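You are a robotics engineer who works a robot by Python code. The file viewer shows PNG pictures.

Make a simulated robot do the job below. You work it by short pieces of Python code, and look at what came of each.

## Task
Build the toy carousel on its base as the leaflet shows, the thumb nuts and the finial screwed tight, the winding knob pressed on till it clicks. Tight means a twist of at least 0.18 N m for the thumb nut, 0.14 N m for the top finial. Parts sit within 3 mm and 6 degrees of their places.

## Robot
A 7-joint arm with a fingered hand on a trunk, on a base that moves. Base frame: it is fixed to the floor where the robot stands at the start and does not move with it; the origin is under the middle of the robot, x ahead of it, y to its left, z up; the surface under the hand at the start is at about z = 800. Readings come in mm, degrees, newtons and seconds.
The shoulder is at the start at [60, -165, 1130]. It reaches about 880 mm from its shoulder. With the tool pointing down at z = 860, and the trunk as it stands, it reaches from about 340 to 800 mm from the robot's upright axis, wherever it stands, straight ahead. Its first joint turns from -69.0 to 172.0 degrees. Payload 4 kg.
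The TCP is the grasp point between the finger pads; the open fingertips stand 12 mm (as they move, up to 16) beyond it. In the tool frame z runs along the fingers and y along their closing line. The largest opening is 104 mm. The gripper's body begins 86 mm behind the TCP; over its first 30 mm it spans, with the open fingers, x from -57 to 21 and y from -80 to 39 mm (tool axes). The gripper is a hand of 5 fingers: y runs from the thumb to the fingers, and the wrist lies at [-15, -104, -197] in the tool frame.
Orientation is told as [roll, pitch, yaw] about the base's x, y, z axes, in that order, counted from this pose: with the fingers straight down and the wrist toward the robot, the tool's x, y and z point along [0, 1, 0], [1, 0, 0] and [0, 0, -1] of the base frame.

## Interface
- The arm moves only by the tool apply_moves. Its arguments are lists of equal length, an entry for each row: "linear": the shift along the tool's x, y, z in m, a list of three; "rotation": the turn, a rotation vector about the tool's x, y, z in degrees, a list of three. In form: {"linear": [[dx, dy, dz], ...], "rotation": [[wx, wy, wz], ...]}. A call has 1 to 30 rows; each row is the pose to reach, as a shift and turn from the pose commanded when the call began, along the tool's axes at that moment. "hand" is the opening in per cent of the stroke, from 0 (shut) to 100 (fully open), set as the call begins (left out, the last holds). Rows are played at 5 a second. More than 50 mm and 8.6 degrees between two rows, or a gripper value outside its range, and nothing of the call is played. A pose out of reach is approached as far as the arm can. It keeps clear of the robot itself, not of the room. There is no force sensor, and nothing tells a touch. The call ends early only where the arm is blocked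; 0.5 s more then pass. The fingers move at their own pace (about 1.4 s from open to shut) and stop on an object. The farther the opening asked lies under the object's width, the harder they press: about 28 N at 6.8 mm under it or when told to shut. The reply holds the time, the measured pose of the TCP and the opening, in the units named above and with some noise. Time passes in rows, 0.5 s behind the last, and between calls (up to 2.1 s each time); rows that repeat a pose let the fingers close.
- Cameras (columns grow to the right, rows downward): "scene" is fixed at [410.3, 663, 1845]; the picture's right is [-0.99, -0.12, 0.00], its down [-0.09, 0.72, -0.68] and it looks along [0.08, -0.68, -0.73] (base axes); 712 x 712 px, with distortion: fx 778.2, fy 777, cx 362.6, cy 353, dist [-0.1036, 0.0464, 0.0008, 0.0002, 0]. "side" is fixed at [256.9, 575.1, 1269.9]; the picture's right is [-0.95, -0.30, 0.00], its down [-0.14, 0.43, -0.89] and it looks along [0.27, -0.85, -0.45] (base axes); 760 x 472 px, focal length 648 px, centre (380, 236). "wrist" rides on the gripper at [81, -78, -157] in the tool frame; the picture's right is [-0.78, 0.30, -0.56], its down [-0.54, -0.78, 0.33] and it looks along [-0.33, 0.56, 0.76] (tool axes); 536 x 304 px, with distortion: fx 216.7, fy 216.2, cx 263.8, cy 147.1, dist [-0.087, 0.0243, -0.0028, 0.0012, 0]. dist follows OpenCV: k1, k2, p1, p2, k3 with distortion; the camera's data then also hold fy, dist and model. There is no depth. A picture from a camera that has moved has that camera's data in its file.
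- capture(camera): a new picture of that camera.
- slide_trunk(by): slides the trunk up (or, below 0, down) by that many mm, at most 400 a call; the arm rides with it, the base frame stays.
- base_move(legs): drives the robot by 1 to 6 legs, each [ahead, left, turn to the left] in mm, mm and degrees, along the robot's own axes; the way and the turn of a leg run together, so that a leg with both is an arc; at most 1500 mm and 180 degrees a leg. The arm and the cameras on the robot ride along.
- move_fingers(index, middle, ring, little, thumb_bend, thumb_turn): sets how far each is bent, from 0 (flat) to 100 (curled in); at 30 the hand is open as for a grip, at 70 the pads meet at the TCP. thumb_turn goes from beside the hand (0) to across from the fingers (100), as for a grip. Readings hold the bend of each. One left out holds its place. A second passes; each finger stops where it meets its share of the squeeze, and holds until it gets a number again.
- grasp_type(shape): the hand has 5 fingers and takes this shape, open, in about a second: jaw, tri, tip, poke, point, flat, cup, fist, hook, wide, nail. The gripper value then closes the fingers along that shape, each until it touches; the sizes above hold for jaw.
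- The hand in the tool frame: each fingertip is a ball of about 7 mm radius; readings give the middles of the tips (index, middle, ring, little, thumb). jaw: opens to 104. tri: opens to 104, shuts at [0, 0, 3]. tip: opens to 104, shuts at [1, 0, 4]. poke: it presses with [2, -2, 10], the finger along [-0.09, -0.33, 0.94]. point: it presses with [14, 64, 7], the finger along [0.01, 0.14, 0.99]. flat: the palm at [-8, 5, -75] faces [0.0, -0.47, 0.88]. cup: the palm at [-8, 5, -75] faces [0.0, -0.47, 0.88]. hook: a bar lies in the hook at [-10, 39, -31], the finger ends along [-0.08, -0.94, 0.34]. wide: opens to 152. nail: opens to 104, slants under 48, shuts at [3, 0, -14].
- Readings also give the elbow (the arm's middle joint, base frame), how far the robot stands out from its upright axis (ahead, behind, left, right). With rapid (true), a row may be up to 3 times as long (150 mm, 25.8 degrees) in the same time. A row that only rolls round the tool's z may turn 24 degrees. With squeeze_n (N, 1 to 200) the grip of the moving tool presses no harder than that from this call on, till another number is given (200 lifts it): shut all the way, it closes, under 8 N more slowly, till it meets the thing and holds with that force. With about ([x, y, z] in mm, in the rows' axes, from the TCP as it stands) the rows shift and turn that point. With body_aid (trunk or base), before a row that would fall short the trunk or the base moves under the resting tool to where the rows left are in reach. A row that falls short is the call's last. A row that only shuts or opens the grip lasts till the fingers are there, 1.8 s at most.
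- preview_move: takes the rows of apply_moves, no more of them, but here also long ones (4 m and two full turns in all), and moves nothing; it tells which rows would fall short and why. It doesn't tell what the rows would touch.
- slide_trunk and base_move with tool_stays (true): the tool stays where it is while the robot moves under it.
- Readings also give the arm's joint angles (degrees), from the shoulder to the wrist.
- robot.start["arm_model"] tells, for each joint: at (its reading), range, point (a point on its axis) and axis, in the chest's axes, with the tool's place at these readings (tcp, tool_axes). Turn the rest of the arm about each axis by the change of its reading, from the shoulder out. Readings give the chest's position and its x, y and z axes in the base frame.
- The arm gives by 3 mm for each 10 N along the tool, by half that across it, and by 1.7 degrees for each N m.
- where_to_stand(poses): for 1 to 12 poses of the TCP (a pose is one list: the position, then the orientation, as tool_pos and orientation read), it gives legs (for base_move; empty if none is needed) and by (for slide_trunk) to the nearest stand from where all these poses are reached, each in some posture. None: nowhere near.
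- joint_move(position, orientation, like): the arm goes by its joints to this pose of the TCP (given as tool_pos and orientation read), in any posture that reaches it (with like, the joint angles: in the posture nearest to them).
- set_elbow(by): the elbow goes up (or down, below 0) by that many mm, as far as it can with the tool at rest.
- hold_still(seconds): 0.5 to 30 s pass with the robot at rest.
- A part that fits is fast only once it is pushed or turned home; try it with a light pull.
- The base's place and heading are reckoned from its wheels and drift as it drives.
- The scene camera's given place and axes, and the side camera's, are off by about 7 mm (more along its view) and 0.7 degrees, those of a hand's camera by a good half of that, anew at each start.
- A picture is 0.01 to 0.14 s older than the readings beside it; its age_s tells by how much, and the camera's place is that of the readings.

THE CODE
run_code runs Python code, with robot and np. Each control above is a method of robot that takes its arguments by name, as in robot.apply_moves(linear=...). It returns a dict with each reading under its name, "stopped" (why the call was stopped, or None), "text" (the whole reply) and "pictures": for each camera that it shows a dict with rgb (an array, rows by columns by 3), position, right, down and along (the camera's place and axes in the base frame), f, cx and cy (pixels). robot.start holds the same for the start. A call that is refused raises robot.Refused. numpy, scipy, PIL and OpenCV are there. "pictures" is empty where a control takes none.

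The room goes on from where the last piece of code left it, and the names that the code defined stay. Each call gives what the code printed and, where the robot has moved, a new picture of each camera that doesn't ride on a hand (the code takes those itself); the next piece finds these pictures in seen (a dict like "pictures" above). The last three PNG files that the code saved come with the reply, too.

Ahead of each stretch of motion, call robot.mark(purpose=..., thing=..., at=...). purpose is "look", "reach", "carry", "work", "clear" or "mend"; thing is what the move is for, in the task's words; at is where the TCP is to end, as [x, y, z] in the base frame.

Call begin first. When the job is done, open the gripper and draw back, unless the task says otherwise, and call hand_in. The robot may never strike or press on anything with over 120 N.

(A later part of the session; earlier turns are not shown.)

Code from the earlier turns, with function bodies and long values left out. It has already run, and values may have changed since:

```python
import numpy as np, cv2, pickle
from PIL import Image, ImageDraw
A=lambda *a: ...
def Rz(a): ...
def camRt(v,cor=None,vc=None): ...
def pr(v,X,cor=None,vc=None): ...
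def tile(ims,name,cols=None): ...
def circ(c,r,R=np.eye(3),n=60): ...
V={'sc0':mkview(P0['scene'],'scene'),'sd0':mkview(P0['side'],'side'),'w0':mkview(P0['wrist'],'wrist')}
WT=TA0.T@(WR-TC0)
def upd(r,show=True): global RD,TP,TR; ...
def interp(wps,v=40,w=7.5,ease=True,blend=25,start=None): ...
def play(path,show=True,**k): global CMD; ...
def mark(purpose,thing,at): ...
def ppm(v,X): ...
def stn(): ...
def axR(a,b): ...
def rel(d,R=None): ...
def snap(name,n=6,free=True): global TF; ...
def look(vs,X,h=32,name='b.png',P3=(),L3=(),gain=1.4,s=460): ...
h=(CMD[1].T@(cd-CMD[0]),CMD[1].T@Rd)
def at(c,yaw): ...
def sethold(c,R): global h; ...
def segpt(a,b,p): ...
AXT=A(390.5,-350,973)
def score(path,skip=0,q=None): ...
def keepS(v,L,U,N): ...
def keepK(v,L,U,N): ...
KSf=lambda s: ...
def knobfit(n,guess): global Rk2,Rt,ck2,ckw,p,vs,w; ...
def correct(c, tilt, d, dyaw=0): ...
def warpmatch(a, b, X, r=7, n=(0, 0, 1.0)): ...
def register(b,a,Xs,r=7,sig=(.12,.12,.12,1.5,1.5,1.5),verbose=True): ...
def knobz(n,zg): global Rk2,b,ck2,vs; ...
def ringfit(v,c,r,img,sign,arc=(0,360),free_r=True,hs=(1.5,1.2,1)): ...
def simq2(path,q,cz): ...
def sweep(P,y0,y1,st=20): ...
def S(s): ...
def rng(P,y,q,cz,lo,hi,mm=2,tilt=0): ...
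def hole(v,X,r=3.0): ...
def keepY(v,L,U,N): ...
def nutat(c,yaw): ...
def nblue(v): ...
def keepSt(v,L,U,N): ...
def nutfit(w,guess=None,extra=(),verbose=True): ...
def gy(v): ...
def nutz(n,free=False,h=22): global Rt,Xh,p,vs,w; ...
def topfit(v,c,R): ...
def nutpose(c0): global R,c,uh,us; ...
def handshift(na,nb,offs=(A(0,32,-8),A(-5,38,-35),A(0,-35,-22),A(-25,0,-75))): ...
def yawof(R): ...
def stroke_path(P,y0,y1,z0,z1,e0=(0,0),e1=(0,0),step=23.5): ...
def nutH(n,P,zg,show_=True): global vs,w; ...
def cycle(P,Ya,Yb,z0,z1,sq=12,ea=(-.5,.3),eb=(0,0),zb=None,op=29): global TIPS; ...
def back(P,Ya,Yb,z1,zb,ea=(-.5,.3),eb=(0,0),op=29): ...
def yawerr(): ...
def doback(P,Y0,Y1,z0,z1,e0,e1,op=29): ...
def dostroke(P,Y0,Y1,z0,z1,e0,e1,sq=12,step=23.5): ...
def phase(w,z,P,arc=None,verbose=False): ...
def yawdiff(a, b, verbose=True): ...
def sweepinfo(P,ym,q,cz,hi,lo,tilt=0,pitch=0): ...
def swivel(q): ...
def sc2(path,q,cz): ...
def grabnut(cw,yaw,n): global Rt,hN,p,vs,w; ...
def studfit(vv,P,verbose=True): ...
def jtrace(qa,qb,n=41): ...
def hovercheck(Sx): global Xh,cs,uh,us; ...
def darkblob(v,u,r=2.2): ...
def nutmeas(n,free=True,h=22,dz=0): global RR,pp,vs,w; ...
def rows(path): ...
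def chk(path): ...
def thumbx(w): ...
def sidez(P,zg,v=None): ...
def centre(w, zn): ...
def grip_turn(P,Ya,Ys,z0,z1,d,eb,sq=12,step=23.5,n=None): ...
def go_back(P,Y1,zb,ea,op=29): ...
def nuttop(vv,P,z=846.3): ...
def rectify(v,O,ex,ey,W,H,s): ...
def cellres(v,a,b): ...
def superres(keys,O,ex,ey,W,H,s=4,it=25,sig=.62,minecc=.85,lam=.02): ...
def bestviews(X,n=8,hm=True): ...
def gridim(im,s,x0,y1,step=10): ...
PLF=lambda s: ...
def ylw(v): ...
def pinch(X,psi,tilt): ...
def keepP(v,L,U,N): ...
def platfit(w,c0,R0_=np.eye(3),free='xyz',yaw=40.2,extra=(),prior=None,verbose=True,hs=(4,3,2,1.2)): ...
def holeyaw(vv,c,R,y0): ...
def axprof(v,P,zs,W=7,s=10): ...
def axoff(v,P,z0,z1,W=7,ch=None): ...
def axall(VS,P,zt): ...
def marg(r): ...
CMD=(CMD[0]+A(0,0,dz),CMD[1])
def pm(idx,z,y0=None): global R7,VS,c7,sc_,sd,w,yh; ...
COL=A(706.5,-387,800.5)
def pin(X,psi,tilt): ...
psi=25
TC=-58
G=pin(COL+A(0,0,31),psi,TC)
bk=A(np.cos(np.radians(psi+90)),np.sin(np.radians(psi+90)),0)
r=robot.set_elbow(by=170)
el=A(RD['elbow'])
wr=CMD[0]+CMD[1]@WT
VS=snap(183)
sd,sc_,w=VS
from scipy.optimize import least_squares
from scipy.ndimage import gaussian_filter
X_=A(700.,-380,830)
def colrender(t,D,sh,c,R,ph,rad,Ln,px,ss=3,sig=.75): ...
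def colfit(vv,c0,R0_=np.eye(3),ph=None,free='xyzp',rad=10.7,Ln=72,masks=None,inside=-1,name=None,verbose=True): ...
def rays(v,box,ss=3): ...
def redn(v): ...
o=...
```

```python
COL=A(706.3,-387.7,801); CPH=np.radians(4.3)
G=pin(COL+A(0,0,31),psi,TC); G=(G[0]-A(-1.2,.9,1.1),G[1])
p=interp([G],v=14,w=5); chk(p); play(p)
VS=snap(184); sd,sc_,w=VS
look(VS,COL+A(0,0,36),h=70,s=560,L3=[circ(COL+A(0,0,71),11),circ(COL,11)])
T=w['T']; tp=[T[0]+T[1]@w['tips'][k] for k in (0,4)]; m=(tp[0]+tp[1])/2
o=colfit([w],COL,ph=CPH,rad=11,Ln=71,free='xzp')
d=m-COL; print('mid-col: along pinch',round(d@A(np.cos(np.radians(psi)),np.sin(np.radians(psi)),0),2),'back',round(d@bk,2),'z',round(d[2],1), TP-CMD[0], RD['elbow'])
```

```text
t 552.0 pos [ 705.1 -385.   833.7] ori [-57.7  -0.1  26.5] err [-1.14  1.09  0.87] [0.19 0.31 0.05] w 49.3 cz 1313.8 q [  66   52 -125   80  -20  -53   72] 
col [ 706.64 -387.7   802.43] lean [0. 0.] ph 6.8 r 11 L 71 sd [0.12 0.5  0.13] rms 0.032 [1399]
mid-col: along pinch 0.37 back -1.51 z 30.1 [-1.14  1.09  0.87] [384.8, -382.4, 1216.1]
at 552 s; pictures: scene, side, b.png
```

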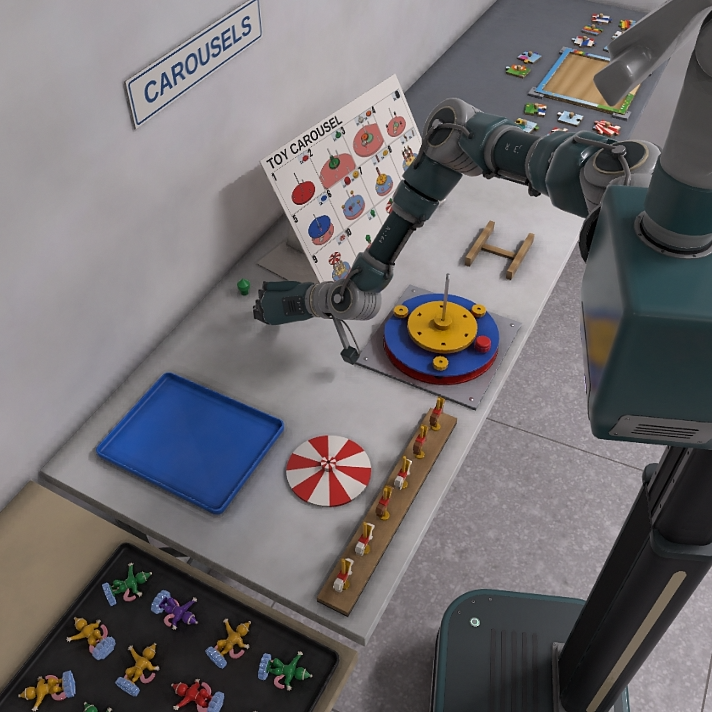

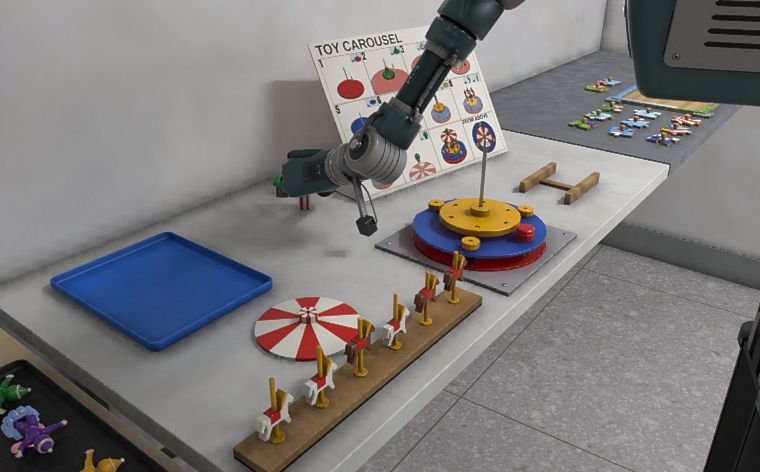

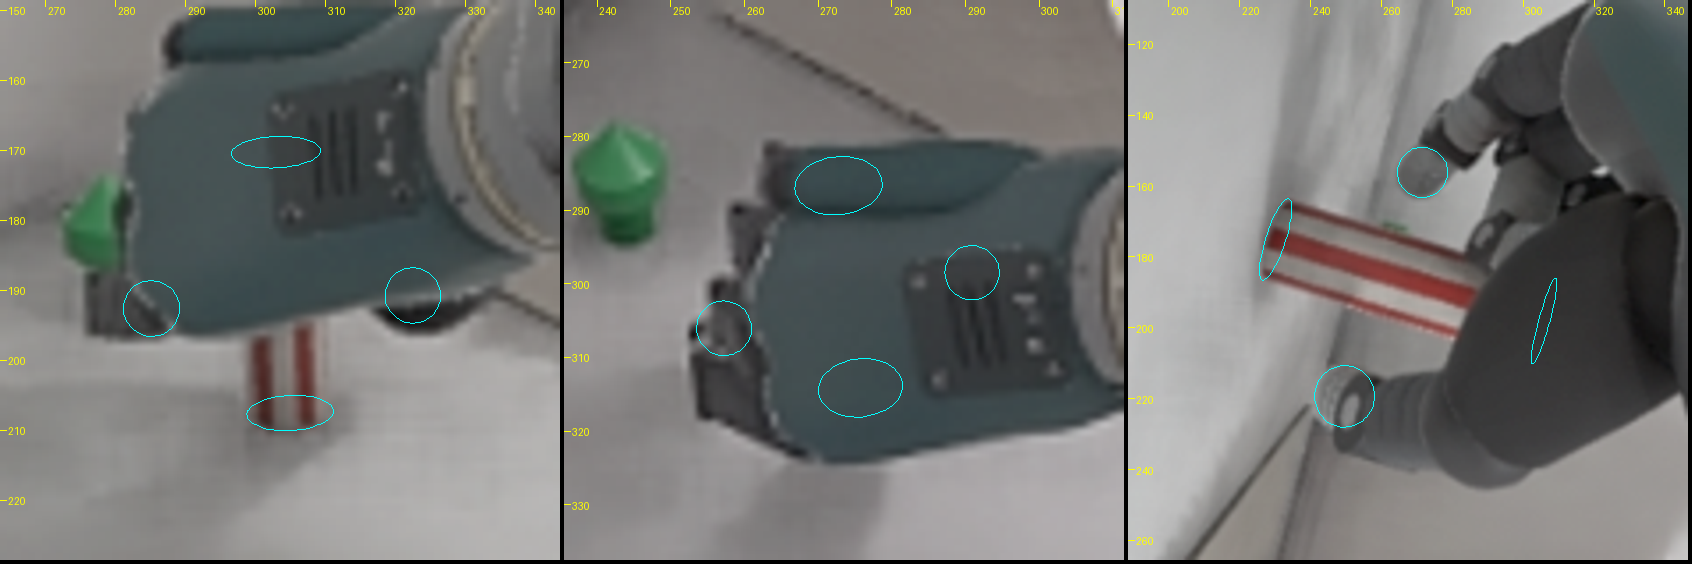

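```python
play([CMD],hand=0,squeeze_n=10); print(A(RD['fingertips'])[[0,4]])
VS=snap(185); sd,sc_,w=VS
o=colfit([w,sd],COL,ph=CPH,rad=11,Ln=71,free='xyzpab')
look(VS,COL+A(0,0,36),h=70,s=560,L3=[circ(COL+A(0,0,71),11),circ(COL,11)])
```

```text
t 554.1 pos [ 705.2 -384.8  833.8] ori [-57.7  -0.1  26.5] err [-1.04  1.29  0.97] [0.19 0.31 0.05] w 11.7 cz 1313.7 q [  66   52 -125   80  -20  -53   72] 
[[  0.6  11.6   5.3]
 [  0.2 -19.3   2.2]]
col [ 718.06 -403.96  803.01] lean [-28.57  25.55] ph -1.9 r 11 L 71 sd [0.67 0.63 0.41 0.43 0.57 0.45] rms 0.037 [1023, 164]
at 554 s; pictures: scene, side, b.png
```

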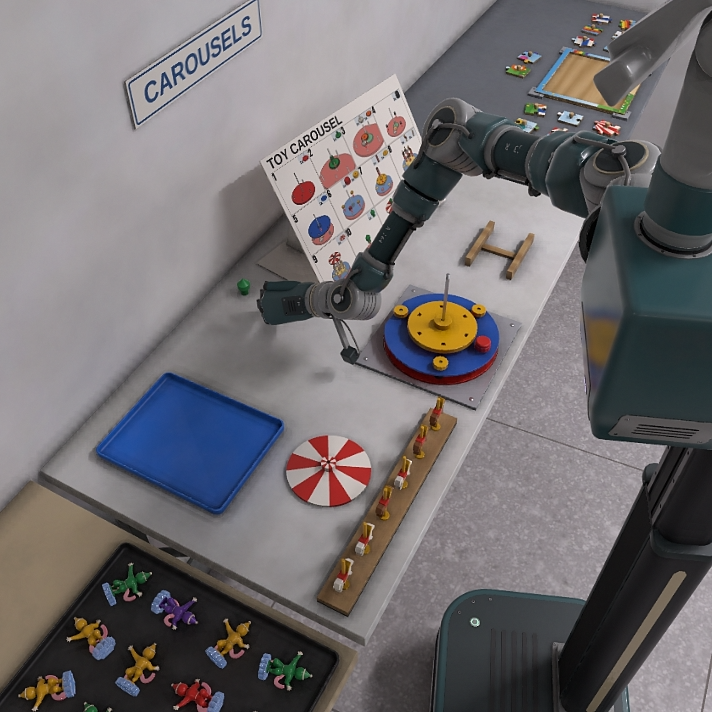

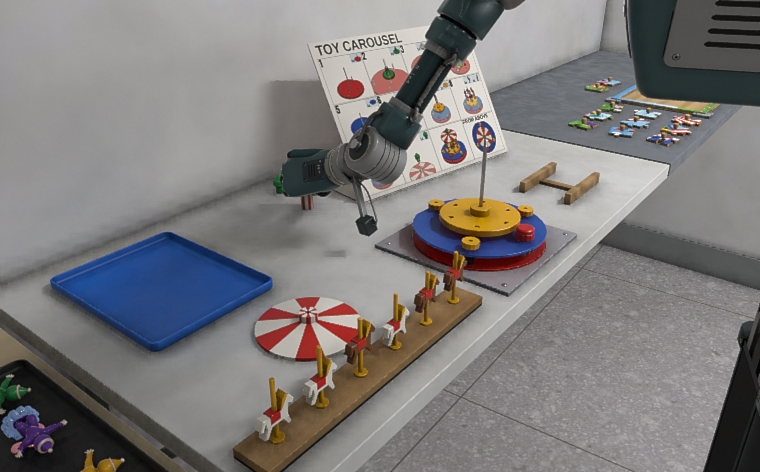

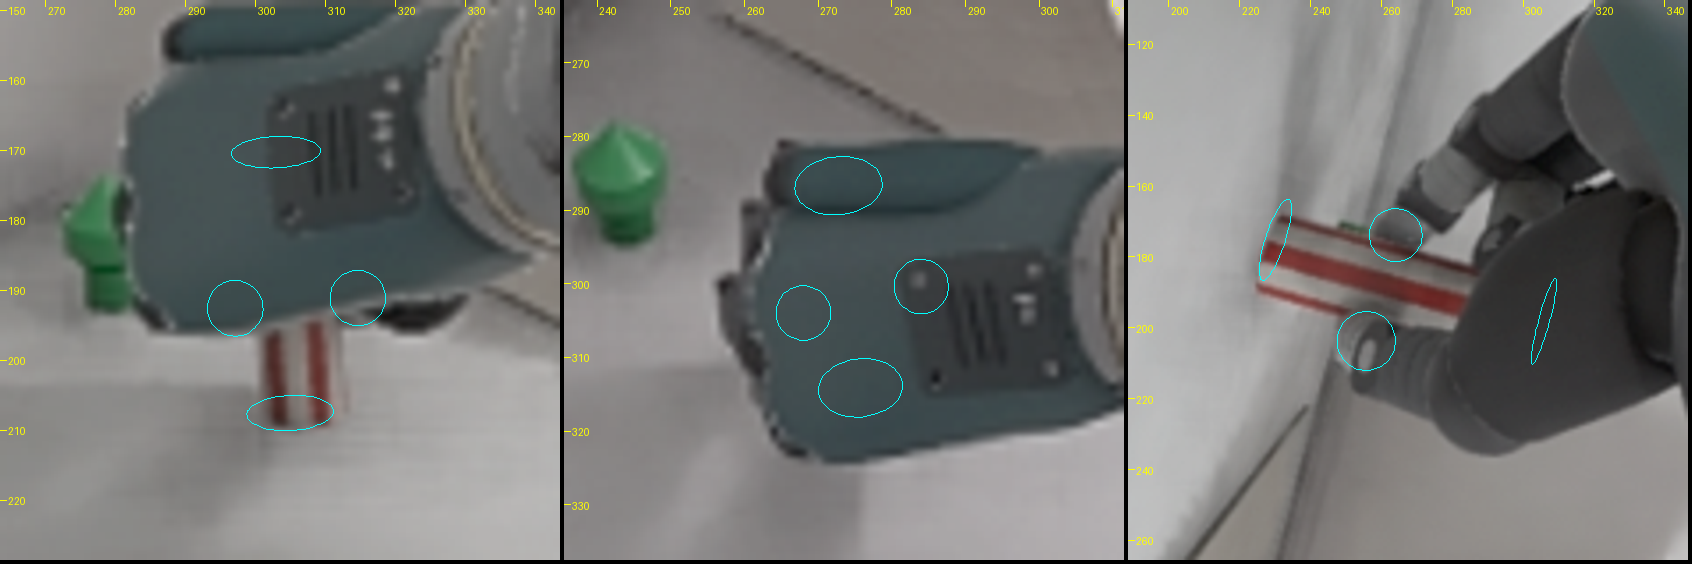

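```python
ey=A(np.cos(np.radians(psi)),np.sin(np.radians(psi)),0)
mk=[None,lambda x,y:y>197]
o=colfit([w,sd],COL-5*ey,axR(0,0),ph=None,rad=11,Ln=71,free='xyp',masks=mk)
o=colfit([w,sd],o[0],o[1],ph=o[2],rad=11,Ln=71,free='xyzpab',masks=mk,name='a.png')
T=w['T']; tp=[T[0]+T[1]@w['tips'][k] for k in (0,4)]
for t_ in tp: print(np.round(o[1].T@(t_-o[0]),1))
```

```text
col [ 704.39 -390.51  801.  ] lean [0. 0.] ph 63.2 r 11 L 71 sd [0.35 0.36 0.2 ] rms 0.031 [1046, 140]
col [ 704.77 -391.11  801.88] lean [-2.13  3.81] ph 65.0 r 11 L 71 sd [0.3  0.29 0.21 0.12 1.12 0.94] rms 0.02 [1002, 131]
[14.5  5.2 27.9]
[-14.1  -6.5  30. ]
at 554 s; pictures: a.png
```

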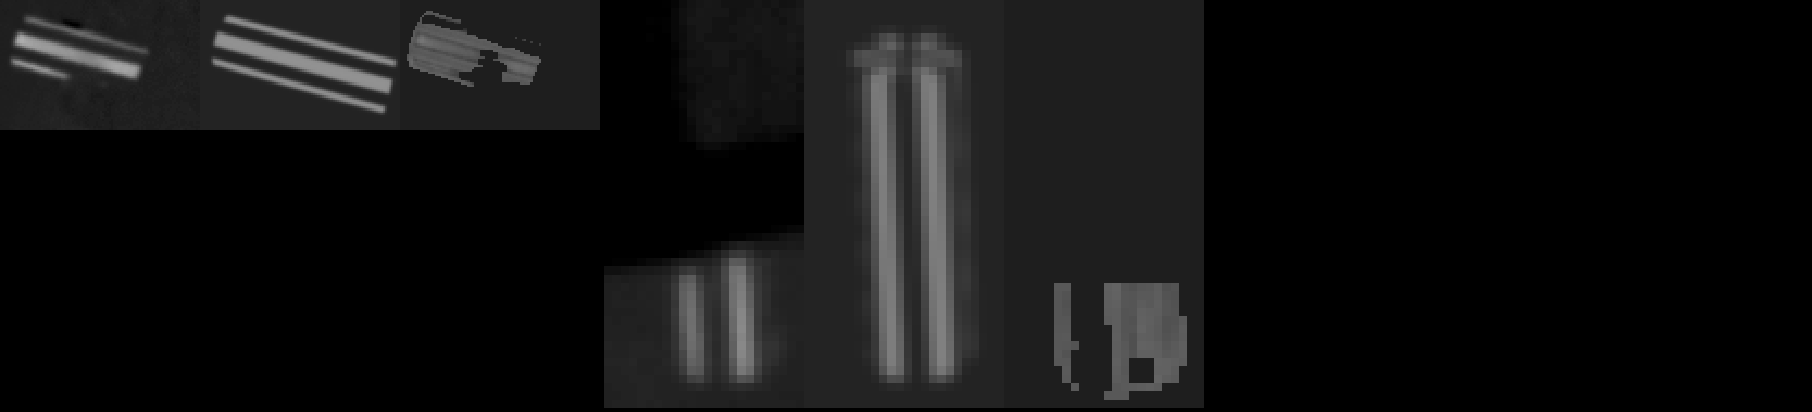

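```python
cC,RC,CPH=o[0],o[1],o[2]
# pose of the column in the commanded tool frame (the hand sits about 1.5 mm off its command here)
sethold(cC-A(-.8,.8,.8),RC@Rz(np.degrees(CPH)))
y0=np.degrees(CPH); dY=45
AXn=A(388.5,-349.8)
H=at(A(*AXn,987),y0+dY)
W1=rel((0,0,60)); W2=at(A(620,-372,965),y0+12); W3=at(A(470,-355,1003),y0+35); W4=at(A(*AXn,1003),y0+dY)
p=interp([W1,W2,W3,W4,H],v=34,w=6)
print(len(p),score(p),yawof(H[1]),np.round(H[1],2)); chk(p)
mark('carry','column',at(A(*AXn,862.7),y0+dY)[0])
play(p); print(RD['elbow'])
VS=snap(186); sd,sc_,w=VS
look(VS,A(*AXn,1005),h=70,s=560,L3=[circ(A(*AXn,987),11),circ(A(*AXn,987+71),11)])
```

```text
15 {'e': 0.05, 'm': 6.9, 'M': array([ 79,   7,  18,  11, 137,  62, 102]), 'ax': 31, 'horse': 162, 'leaf': 52, 'dq': 10, 'fa': 128, 'n': 15, 'q': array([  87,  139, -126,  130,  -27,   25,   13]), 'ez': 1327} 71.43931917056682 [[-0.56  0.32  0.76]
 [ 0.19  0.95 -0.26]
 [-0.81  0.   -0.59]]
t 557.7 pos [ 386.2 -344.3 1020.9] ori [-53.7  -0.1  71.3] err [-1.01  1.57  1.89] [-0.   -0.06 -0.14] w 11.8 cz 1316.2 q [  89  141 -126  130  -33   26   17] 
[-63.1, -351.6, 1307.6]
at 558 s; pictures: scene, side, b.png
```

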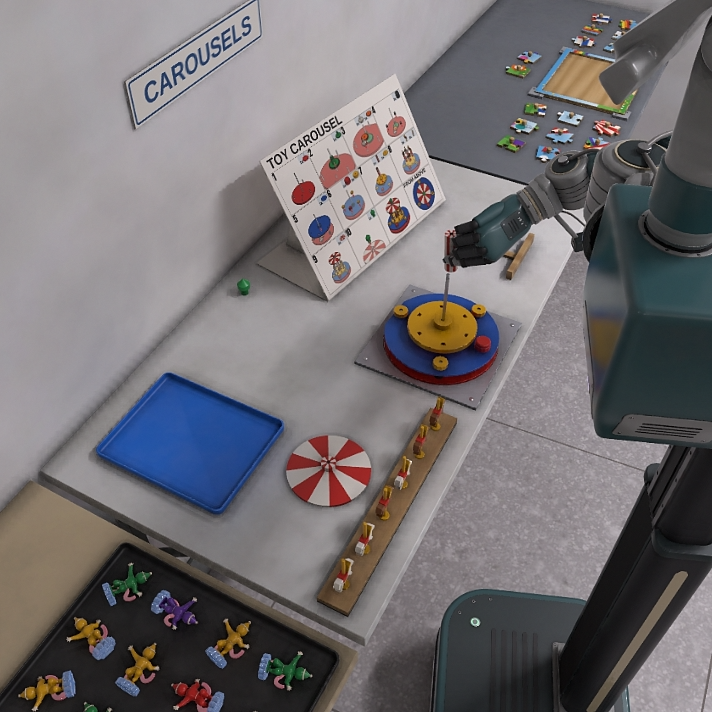

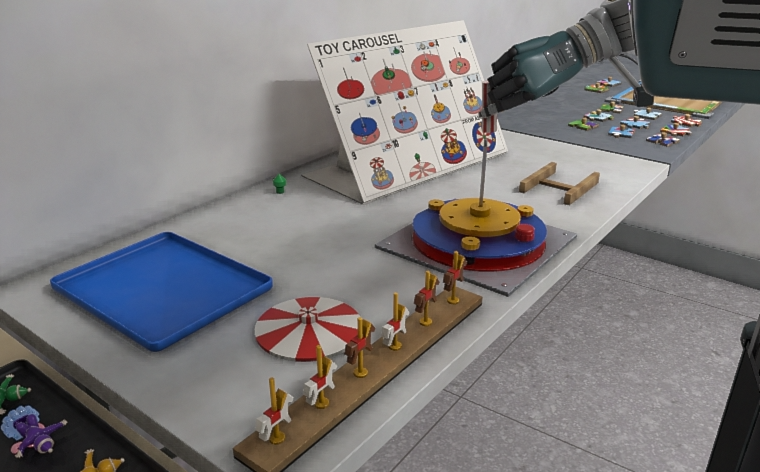

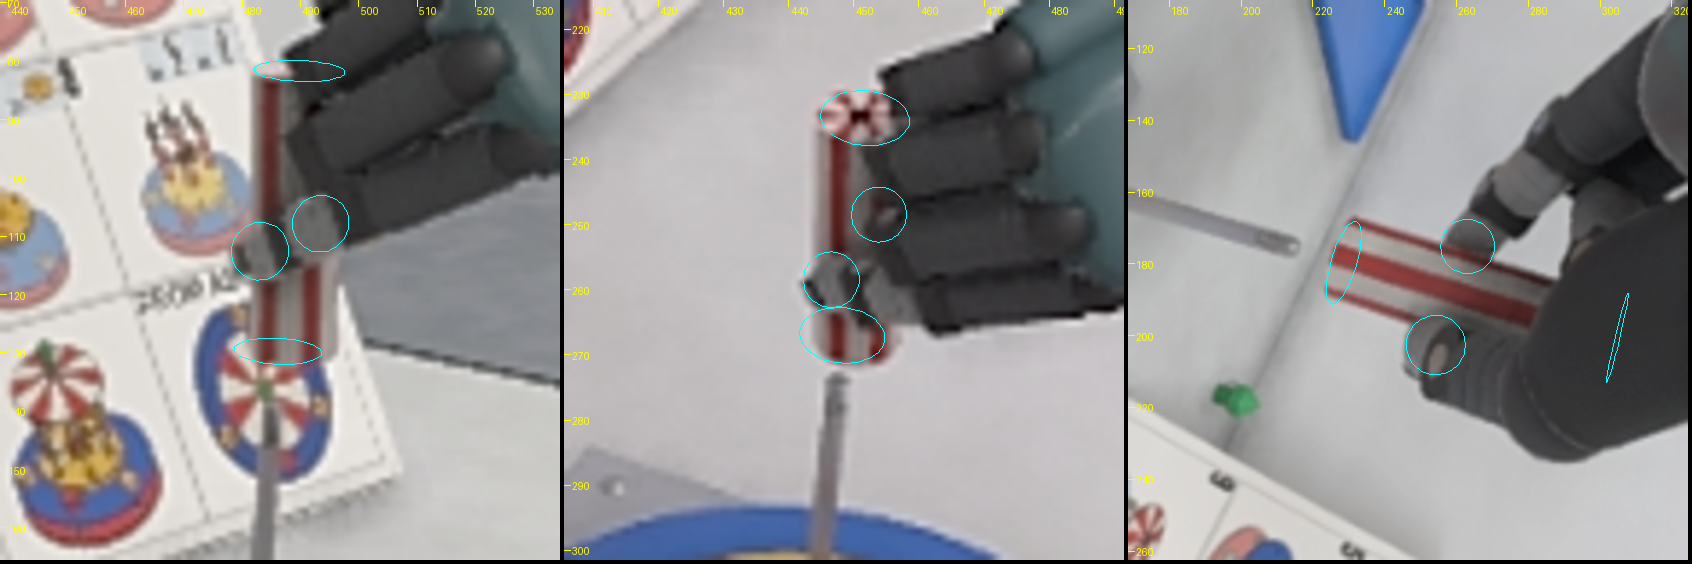

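```python
def colfit(vv,c0,R0_=np.eye(3),ph=None,free='xyzp',rad=11,Ln=71,masks=None,inside=.35,name=None,verbose=True):
    S=[]
    for i,v in enumerate(vv):
        U=pr(v,np.vstack([circ(c0,rad+4,R0_),circ(c0+R0_[:,2]*Ln,rad+4,R0_)])); H_,W_=v['rgb'].shape[:2]
        box=(max(int(U[:,0].min())-2,0),max(int(U[:,1].min())-2,0),min(int(U[:,0].max())+3,W_),min(int(U[:,1].max())+3,H_))
        t,D,sh=rays(v,box); g=v['rgb'][box[1]:box[3],box[0]:box[2]].astype(float); y=redn(v)[box[1]:box[3],box[0]:box[2]]; px=1/ppm(v,c0)
        _,cov=colrender(t,D,sh,c0,R0_,0,rad,Ln,px)
        dark=((g.max(-1)<85)&(g[...,0]-g[...,1]<12))|(g[...,1]>g[...,0]+8)|(g[...,2]>g[...,1]+22)|(g[...,1]>g[...,2]+25)
        M=(cov>(.02 if v['cam']!='side' else inside))&~cv2.dilate(dark.astype(np.uint8),np.ones((3,3))).astype(bool)
        yy,xx=np.mgrid[box[1]:box[3],box[0]:box[2]]
        for k in (0,4):
            X=v['T'][0]+v['T'][1]@v['tips'][k]; t0=camRt(v)[1]
            if np.linalg.norm(X-t0)<np.linalg.norm(c0+R0_[:,2]*30-t0)+6:
                u=pr(v,X); M&=np.hypot(xx-u[0],yy-u[1])>9.5*ppm(v,X)+1
        if masks and masks[i] is not None: M&=masks[i](xx,yy)
        S.append((t,D,sh,y,M,px,g))
    def un(x):
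        d=dict(zip(free,x)); return c0+A(d.get('x',0),d.get('y',0),d.get('z',0)),axR(-d.get('b',0),d.get('a',0))@R0_,ph+np.radians(d.get('p',0)*4),rad+d.get('r',0),Ln+d.get('L',0)
    def res(x,ret=False):
        o=[];im=[]
        for t,D,sh,y,M,px,g in S:
            m,cov=colrender(t,D,sh,*un(x),px); B=np.c_[m[M],np.ones(M.sum())]; k=np.linalg.lstsq(B,y[M],rcond=None)[0]; k[0]=max(k[0],0); o.append(y[M]-B@k); im.append(np.hstack([y,k[0]*m+k[1],(y-k[0]*m-k[1])*M+.15*M]))
        return im if ret else np.concatenate(o)
    if ph is None:
        cs=[]
        for ph in np.radians(np.arange(0,60,6)): cs.append(np.abs(res(np.zeros(len(free)))).sum())
        ph=np.radians(6*np.argmin(cs))
    r=least_squares(lambda x:res(x-10),np.full(len(free),10.),diff_step=.01,loss='soft_l1',f_scale=.03,max_nfev=25); x=r.x-10
    c,R,p_,rd,L_=un(x); sdv=np.sqrt(np.diag(np.linalg.pinv(r.jac.T@r.jac)))*r.fun.std()*2.5
    if verbose: print('col',np.round(c,2),'lean',np.round(np.degrees(R[:2,2]),2),'ph',round(np.degrees(p_),1),'r',round(rd,2),'L',round(L_,1),'sd',np.round(sdv,2),'rms',round(r.fun.std(),3),[int(s[4].sum()) for s in S])
    if name: tile([Image.fromarray(np.clip(i*400+30,0,255).astype(np.uint8)).convert('RGB').resize((600,int(600*i.shape[0]/i.shape[1])),Image.NEAREST) for i in res(x,True)],name,3)
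    return c,R,p_,rd,L_
o=colfit(VS,A(384.5,-349,987),axR(0,4),ph=None,free='xyp')
o=colfit(VS,o[0],o[1],ph=o[2],free='xyzpab')
o=colfit(VS,o[0],o[1],ph=o[2],free='xyzpab',name='a.png')
def axall(VS,P,zt=990):
    sd,sc_,w=VS
    o=[np.median([axoff(sd,P,z,z+12)[0] for z in np.arange(890,min(zt-32,940),8)]),np.median([axoff(w,P,z,z+8)[0] for z in np.arange(930,min(zt-12,960),4)])]
    E=A([axprof(v,P,[900])[2][:2] for v in (sd,w)]); return A(P[:2])+np.linalg.solve(E,o)
ax=axall(VS,A(*AXn,973)); print(ax,[np.round(axoff(sc_,A(*AXn,973),z,z+10),2) for z in (945,955)])
look(VS,A(*AXn,1005),h=70,s=560,L3=[circ(o[0],11,o[1]),circ(o[0]+71*o[1][:,2],11,o[1]),A([[*ax,900],[*ax,973]])])
```

```text
col [ 384.77 -349.36  987.  ] lean [4. 0.] ph 48.8 r 11 L 71 sd [0.11 0.12 0.19] rms 0.041 [324, 286, 1101]
col [ 384.77 -348.76  987.12] lean [ 4.12 -1.94] ph 49.2 r 11 L 71 sd [0.13 0.12 0.18 0.15 0.17 0.23] rms 0.034 [325, 287, 1090]
col [ 384.77 -348.76  987.12] lean [ 4.12 -1.94] ph 49.2 r 11 L 71 sd [0.13 0.12 0.18 0.15 0.17 0.23] rms 0.034 [325, 294, 1066]
[ 388.39 -349.71] [array([-0.1,  6.4]), array([-0.25,  5.5 ])]
at 558 s; pictures: a.png, b.png
```

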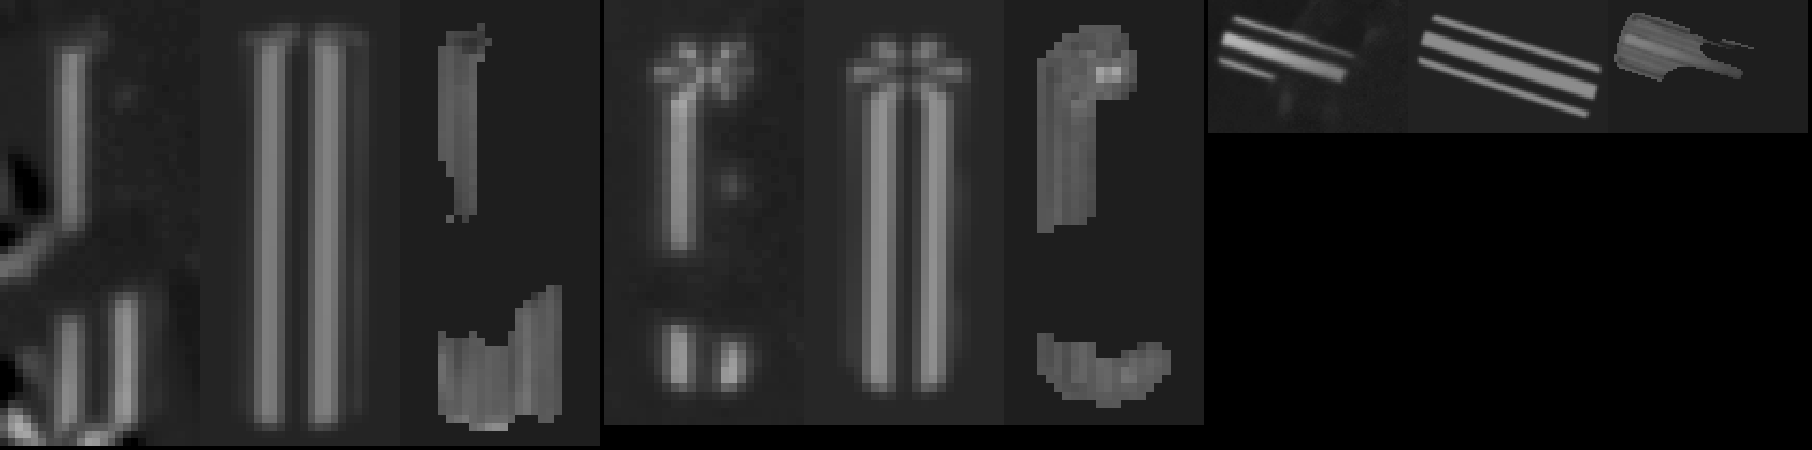

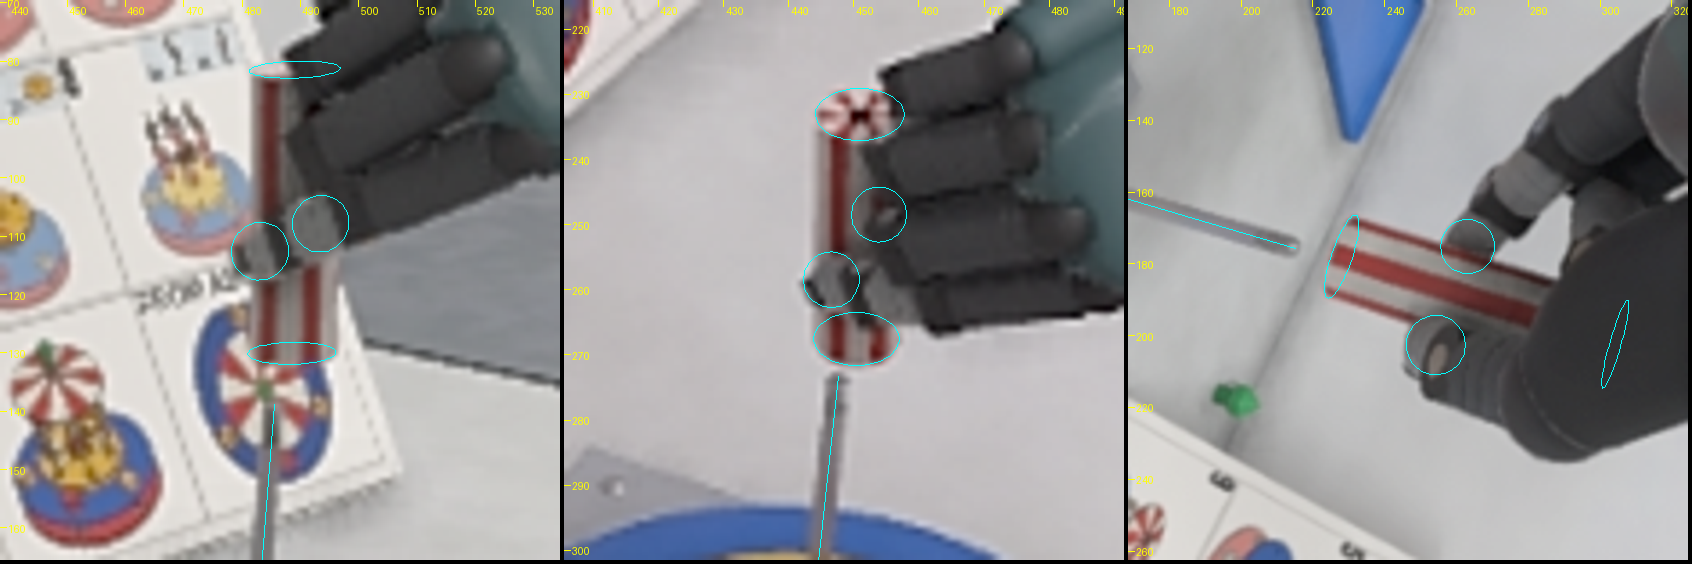

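```python
AXn=ax.copy(); cC,RC,CPH=o[:3]
sethold(cC,RC@Rz(np.degrees(CPH))); y1=np.degrees(CPH)
p=interp([at(A(*AXn,984),y1),at(A(*AXn,976.3),y1)],v=4,w=2); print(len(p),score(p)); chk(p); play(p)
def cm(idx,z,show_=False):
    global VS,sd,sc_,w,o,ax
    VS=snap(idx); sd,sc_,w=VS
    cp=CMD[0]+CMD[1]@h[0]
    o=colfit(VS,A(cp[0],cp[1],z),np.eye(3),ph=o[2],free='xyzpab',verbose=False)
    o=colfit(VS,o[0],o[1],ph=o[2],free='xyzpab')
    ax=axall(VS,A(*AXn,973),z); print('axle',np.round(ax,2),'off',np.round(o[0][:2]-ax,2),'pred',np.round(cp,2),np.round(w['tips'][[0,4]],1).tolist())
    if show_: look(VS,A(*AXn,z+15),h=60,s=560,L3=[circ(o[0],11,o[1]),circ(o[0]+71*o[1][:,2],11,o[1])])
cm(187,976.3,True)
```

```text
6 {'e': 0.03, 'm': 3.8, 'M': array([ 74,   4,  15,  15, 130,  88, 156]), 'ax': 21, 'horse': 197, 'leaf': 295, 'dq': 2, 'fa': 245, 'n': 6, 'q': array([  96,  143, -132,  128,  -34,   27,   11]), 'ez': 1301}
t 560.1 pos [ 388.6 -346.1 1008.7] ori [-58.2   0.2  71.3] err [ 0.07 -0.36  0.53] [ 0.22 -0.11 -0.06] w 11.8 cz 1315.6 q [  91  140 -131  128  -22   24    1] 
col [ 388.8  -350.25  975.75] lean [-0.05 -0.54] ph 48.3 r 11 L 71 sd [0.18 0.14 0.24 0.18 0.22 0.26] rms 0.036 [310, 277, 1011]
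axle [ 388.29 -349.01] off [ 0.51 -1.23] pred [ 388.39 -349.71  976.3 ] [[1.2, 9.7, 5.0], [1.5, -18.8, 3.0]]
at 560 s; pictures: scene, side, b.png
```

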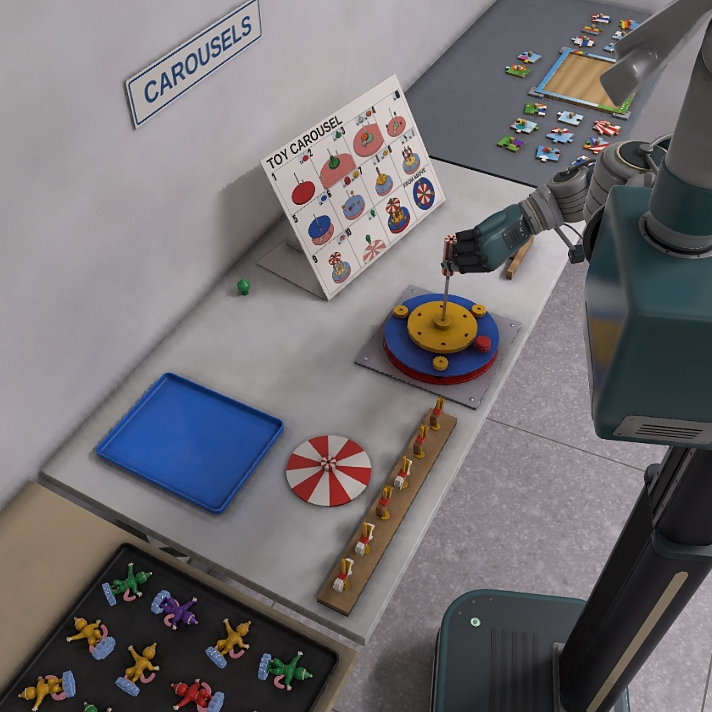

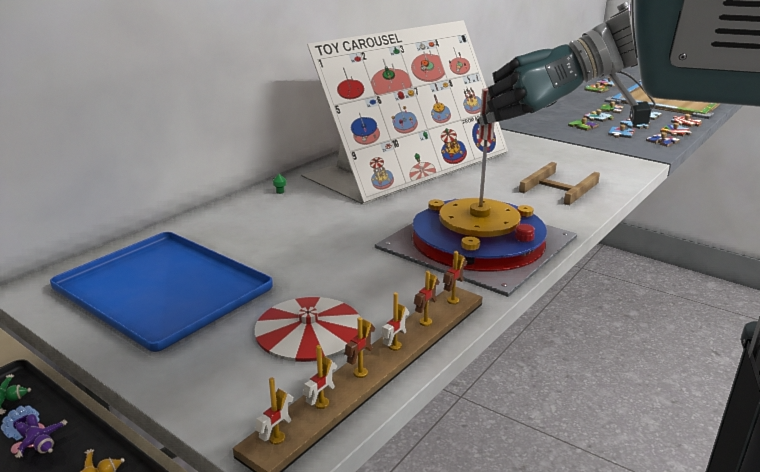

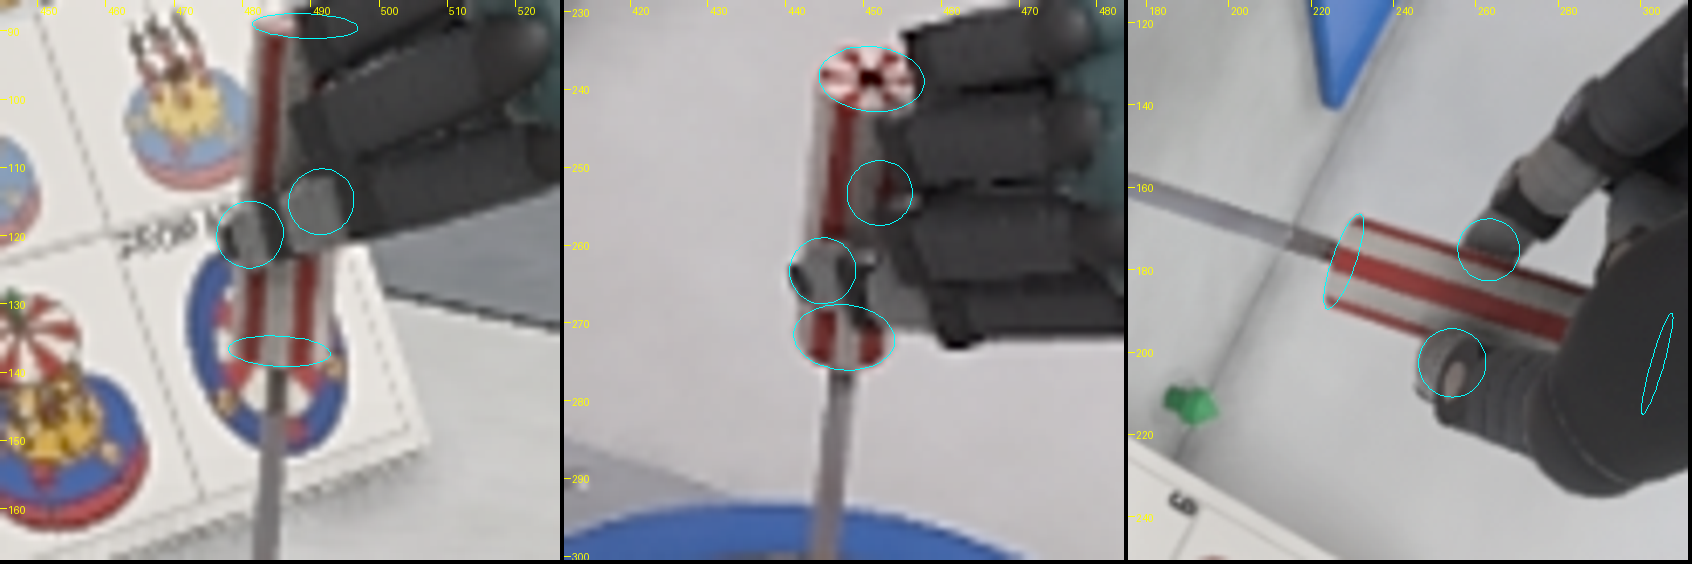

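```python
T1=correct(o[0],(0,-.5),(-.45,1.15,-.4))
play([T1,(T1[0]+A(0,0,-.9),T1[1])]); cm(188,974.5)
```

```text
t 561.0 pos [ 387.8 -344.3 1005.8] ori [-58.4   0.5  71.2] err [-0.28  0.01 -1.03] [ 0.37 -0.21 -0.15] w 11.6 cz 1315.6 q [  91  141 -132  128  -23   24    0] 
col [ 388.96 -349.98  973.74] lean [0.29 1.69] ph 49.4 r 11 L 71 sd [0.18 0.13 0.24 0.17 0.21 0.26] rms 0.035 [300, 270, 1050]
axle [ 388.38 -349.66] off [ 0.58 -0.32] pred [ 387.94 -348.55  975.  ] [[1.2, 9.7, 5.0], [1.5, -18.8, 3.0]]
at 561 s; pictures: scene, side
```

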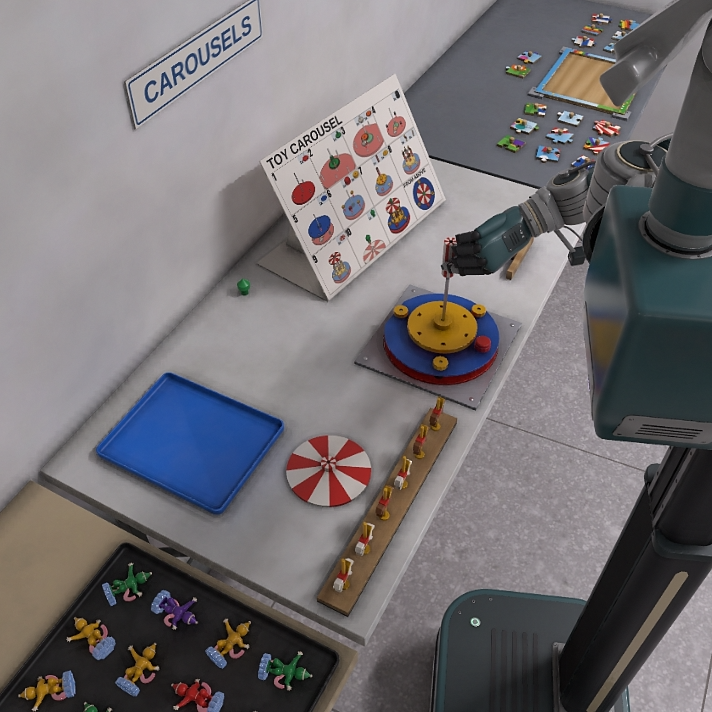

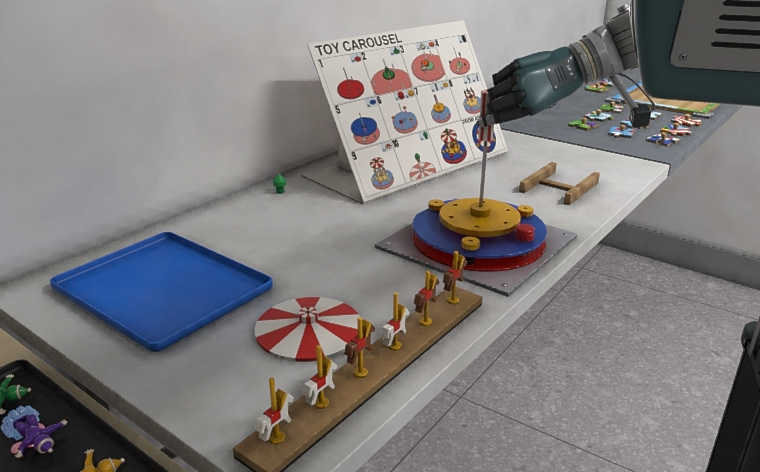

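```python
T1=correct(o[0],(.2,1.0),(-.6,.3,0.2))
play([T1,(T1[0]+A(0,0,-.6),T1[1]),(T1[0]+A(0,0,-1.5),T1[1])]); cm(189,973)
```

```text
t 561.8 pos [ 387.6 -344.8 1005.4] ori [-58.2   0.1  71.4] err [ 0.23 -0.21 -0.22] [-0.19  0.06  0.04] w 11.8 cz 1315.5 q [  91  141 -132  128  -22   24    1] 
col [ 388.39 -349.4   972.78] lean [-0.08 -0.32] ph 47.9 r 11 L 71 sd [0.17 0.13 0.24 0.17 0.2  0.27] rms 0.035 [316, 283, 1022]
axle [ 388.37 -349.61] off [0.02 0.21] pred [ 387.33 -348.28  973.72] [[1.2, 9.7, 5.0], [1.5, -18.8, 3.0]]
at 562 s; pictures: scene, side
```

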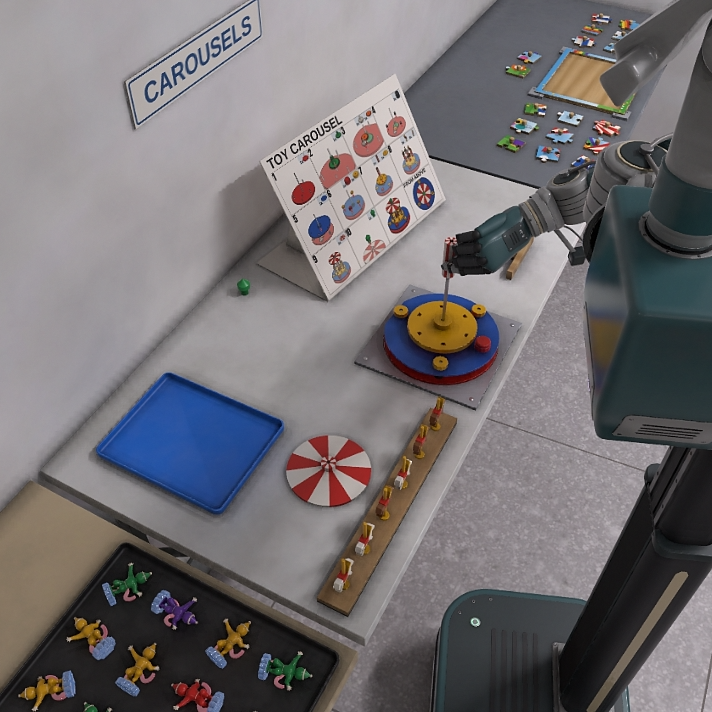

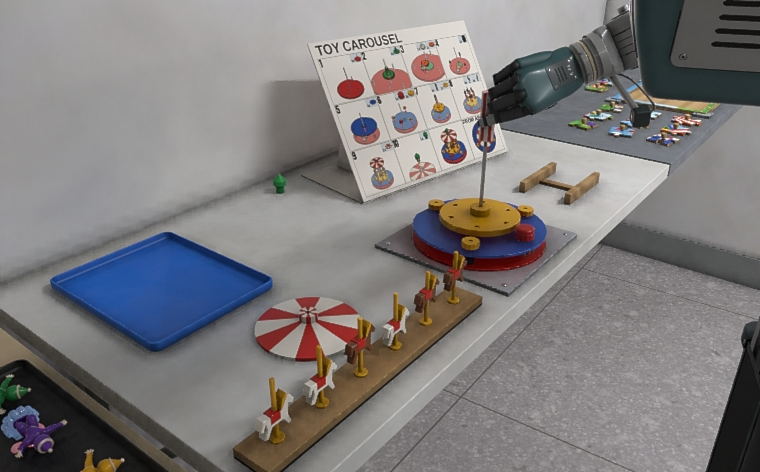

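```python
play([rel((0,-.05,-1.3)),rel((0,-.1,-3))]); cm(190,970)
```

```text
t 562.5 pos [ 386.8 -343.9 1003.6] ori [-58.2   0.1  71.4] err [-0.57  0.79  0.98] [-0.19  0.06  0.04] w 11.8 cz 1315.6 q [  92  140 -133  128  -22   24    0] 
col [ 388.7 -348.8  970.3] lean [-0.15 -0.52] ph 47.6 r 11 L 71 sd [0.17 0.12 0.21 0.16 0.2  0.24] rms 0.035 [301, 280, 1016]
axle [ 388.3  -349.11] off [0.4  0.31] pred [ 387.33 -348.38  970.72] [[1.2, 9.7, 5.0], [1.5, -18.8, 3.0]]
at 563 s; pictures: scene, side
```

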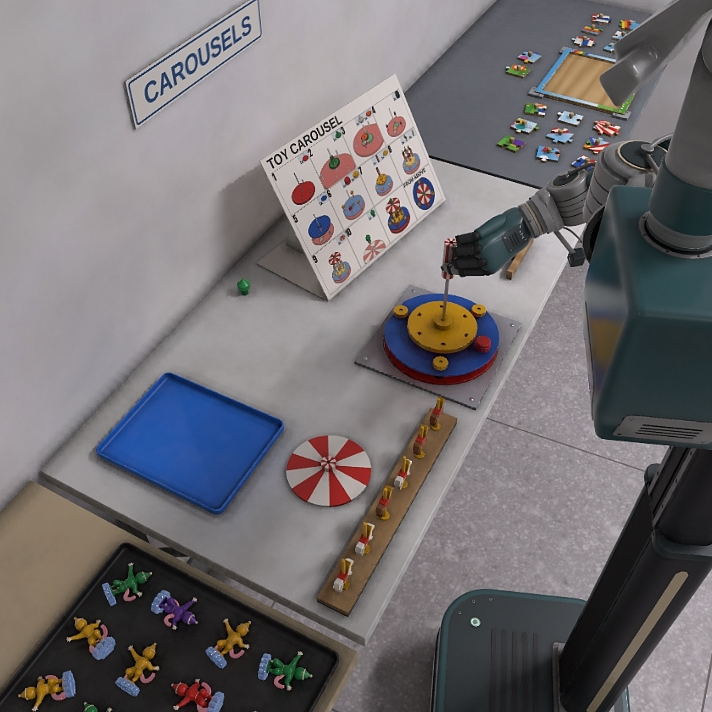

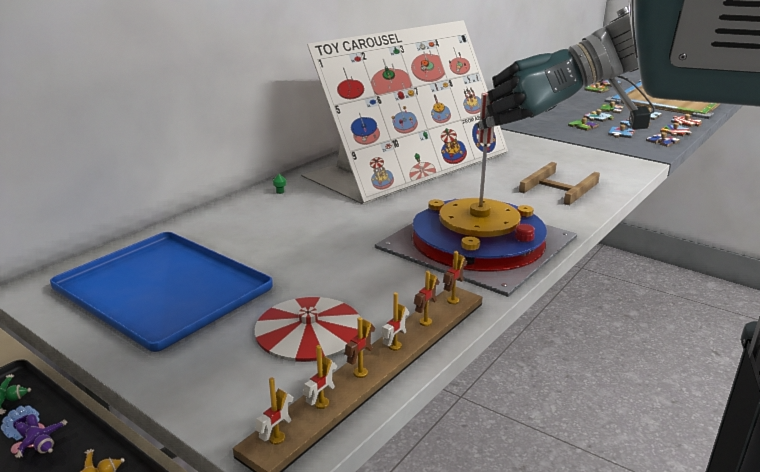

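```python
play([rel((-.15,-.1,-2)),rel((-.2,-.15,-5.5)),rel((-.2,-.2,-10))]); cm(191,960.5,True)
```

```text
t 563.5 pos [ 387.1 -345.   991.8] ori [-58.2   0.1  71.3] err [-0.07 -0.11 -0.82] [-0.19  0.06 -0.06] w 11.4 cz 1315.6 q [  93  140 -135  126  -23   24   -1] 
col [ 388.07 -349.86  959.71] lean [-0.41  0.56] ph 48.0 r 11 L 71 sd [0.17 0.13 0.22 0.17 0.19 0.29] rms 0.033 [291, 283, 921]
axle [ 388.35 -349.46] off [-0.28 -0.4 ] pred [ 387.13 -348.58  960.72] [[2.4, 9.1, 3.8], [0.5, -18.1, 2.7]]
at 564 s; pictures: scene, side, b.png
```

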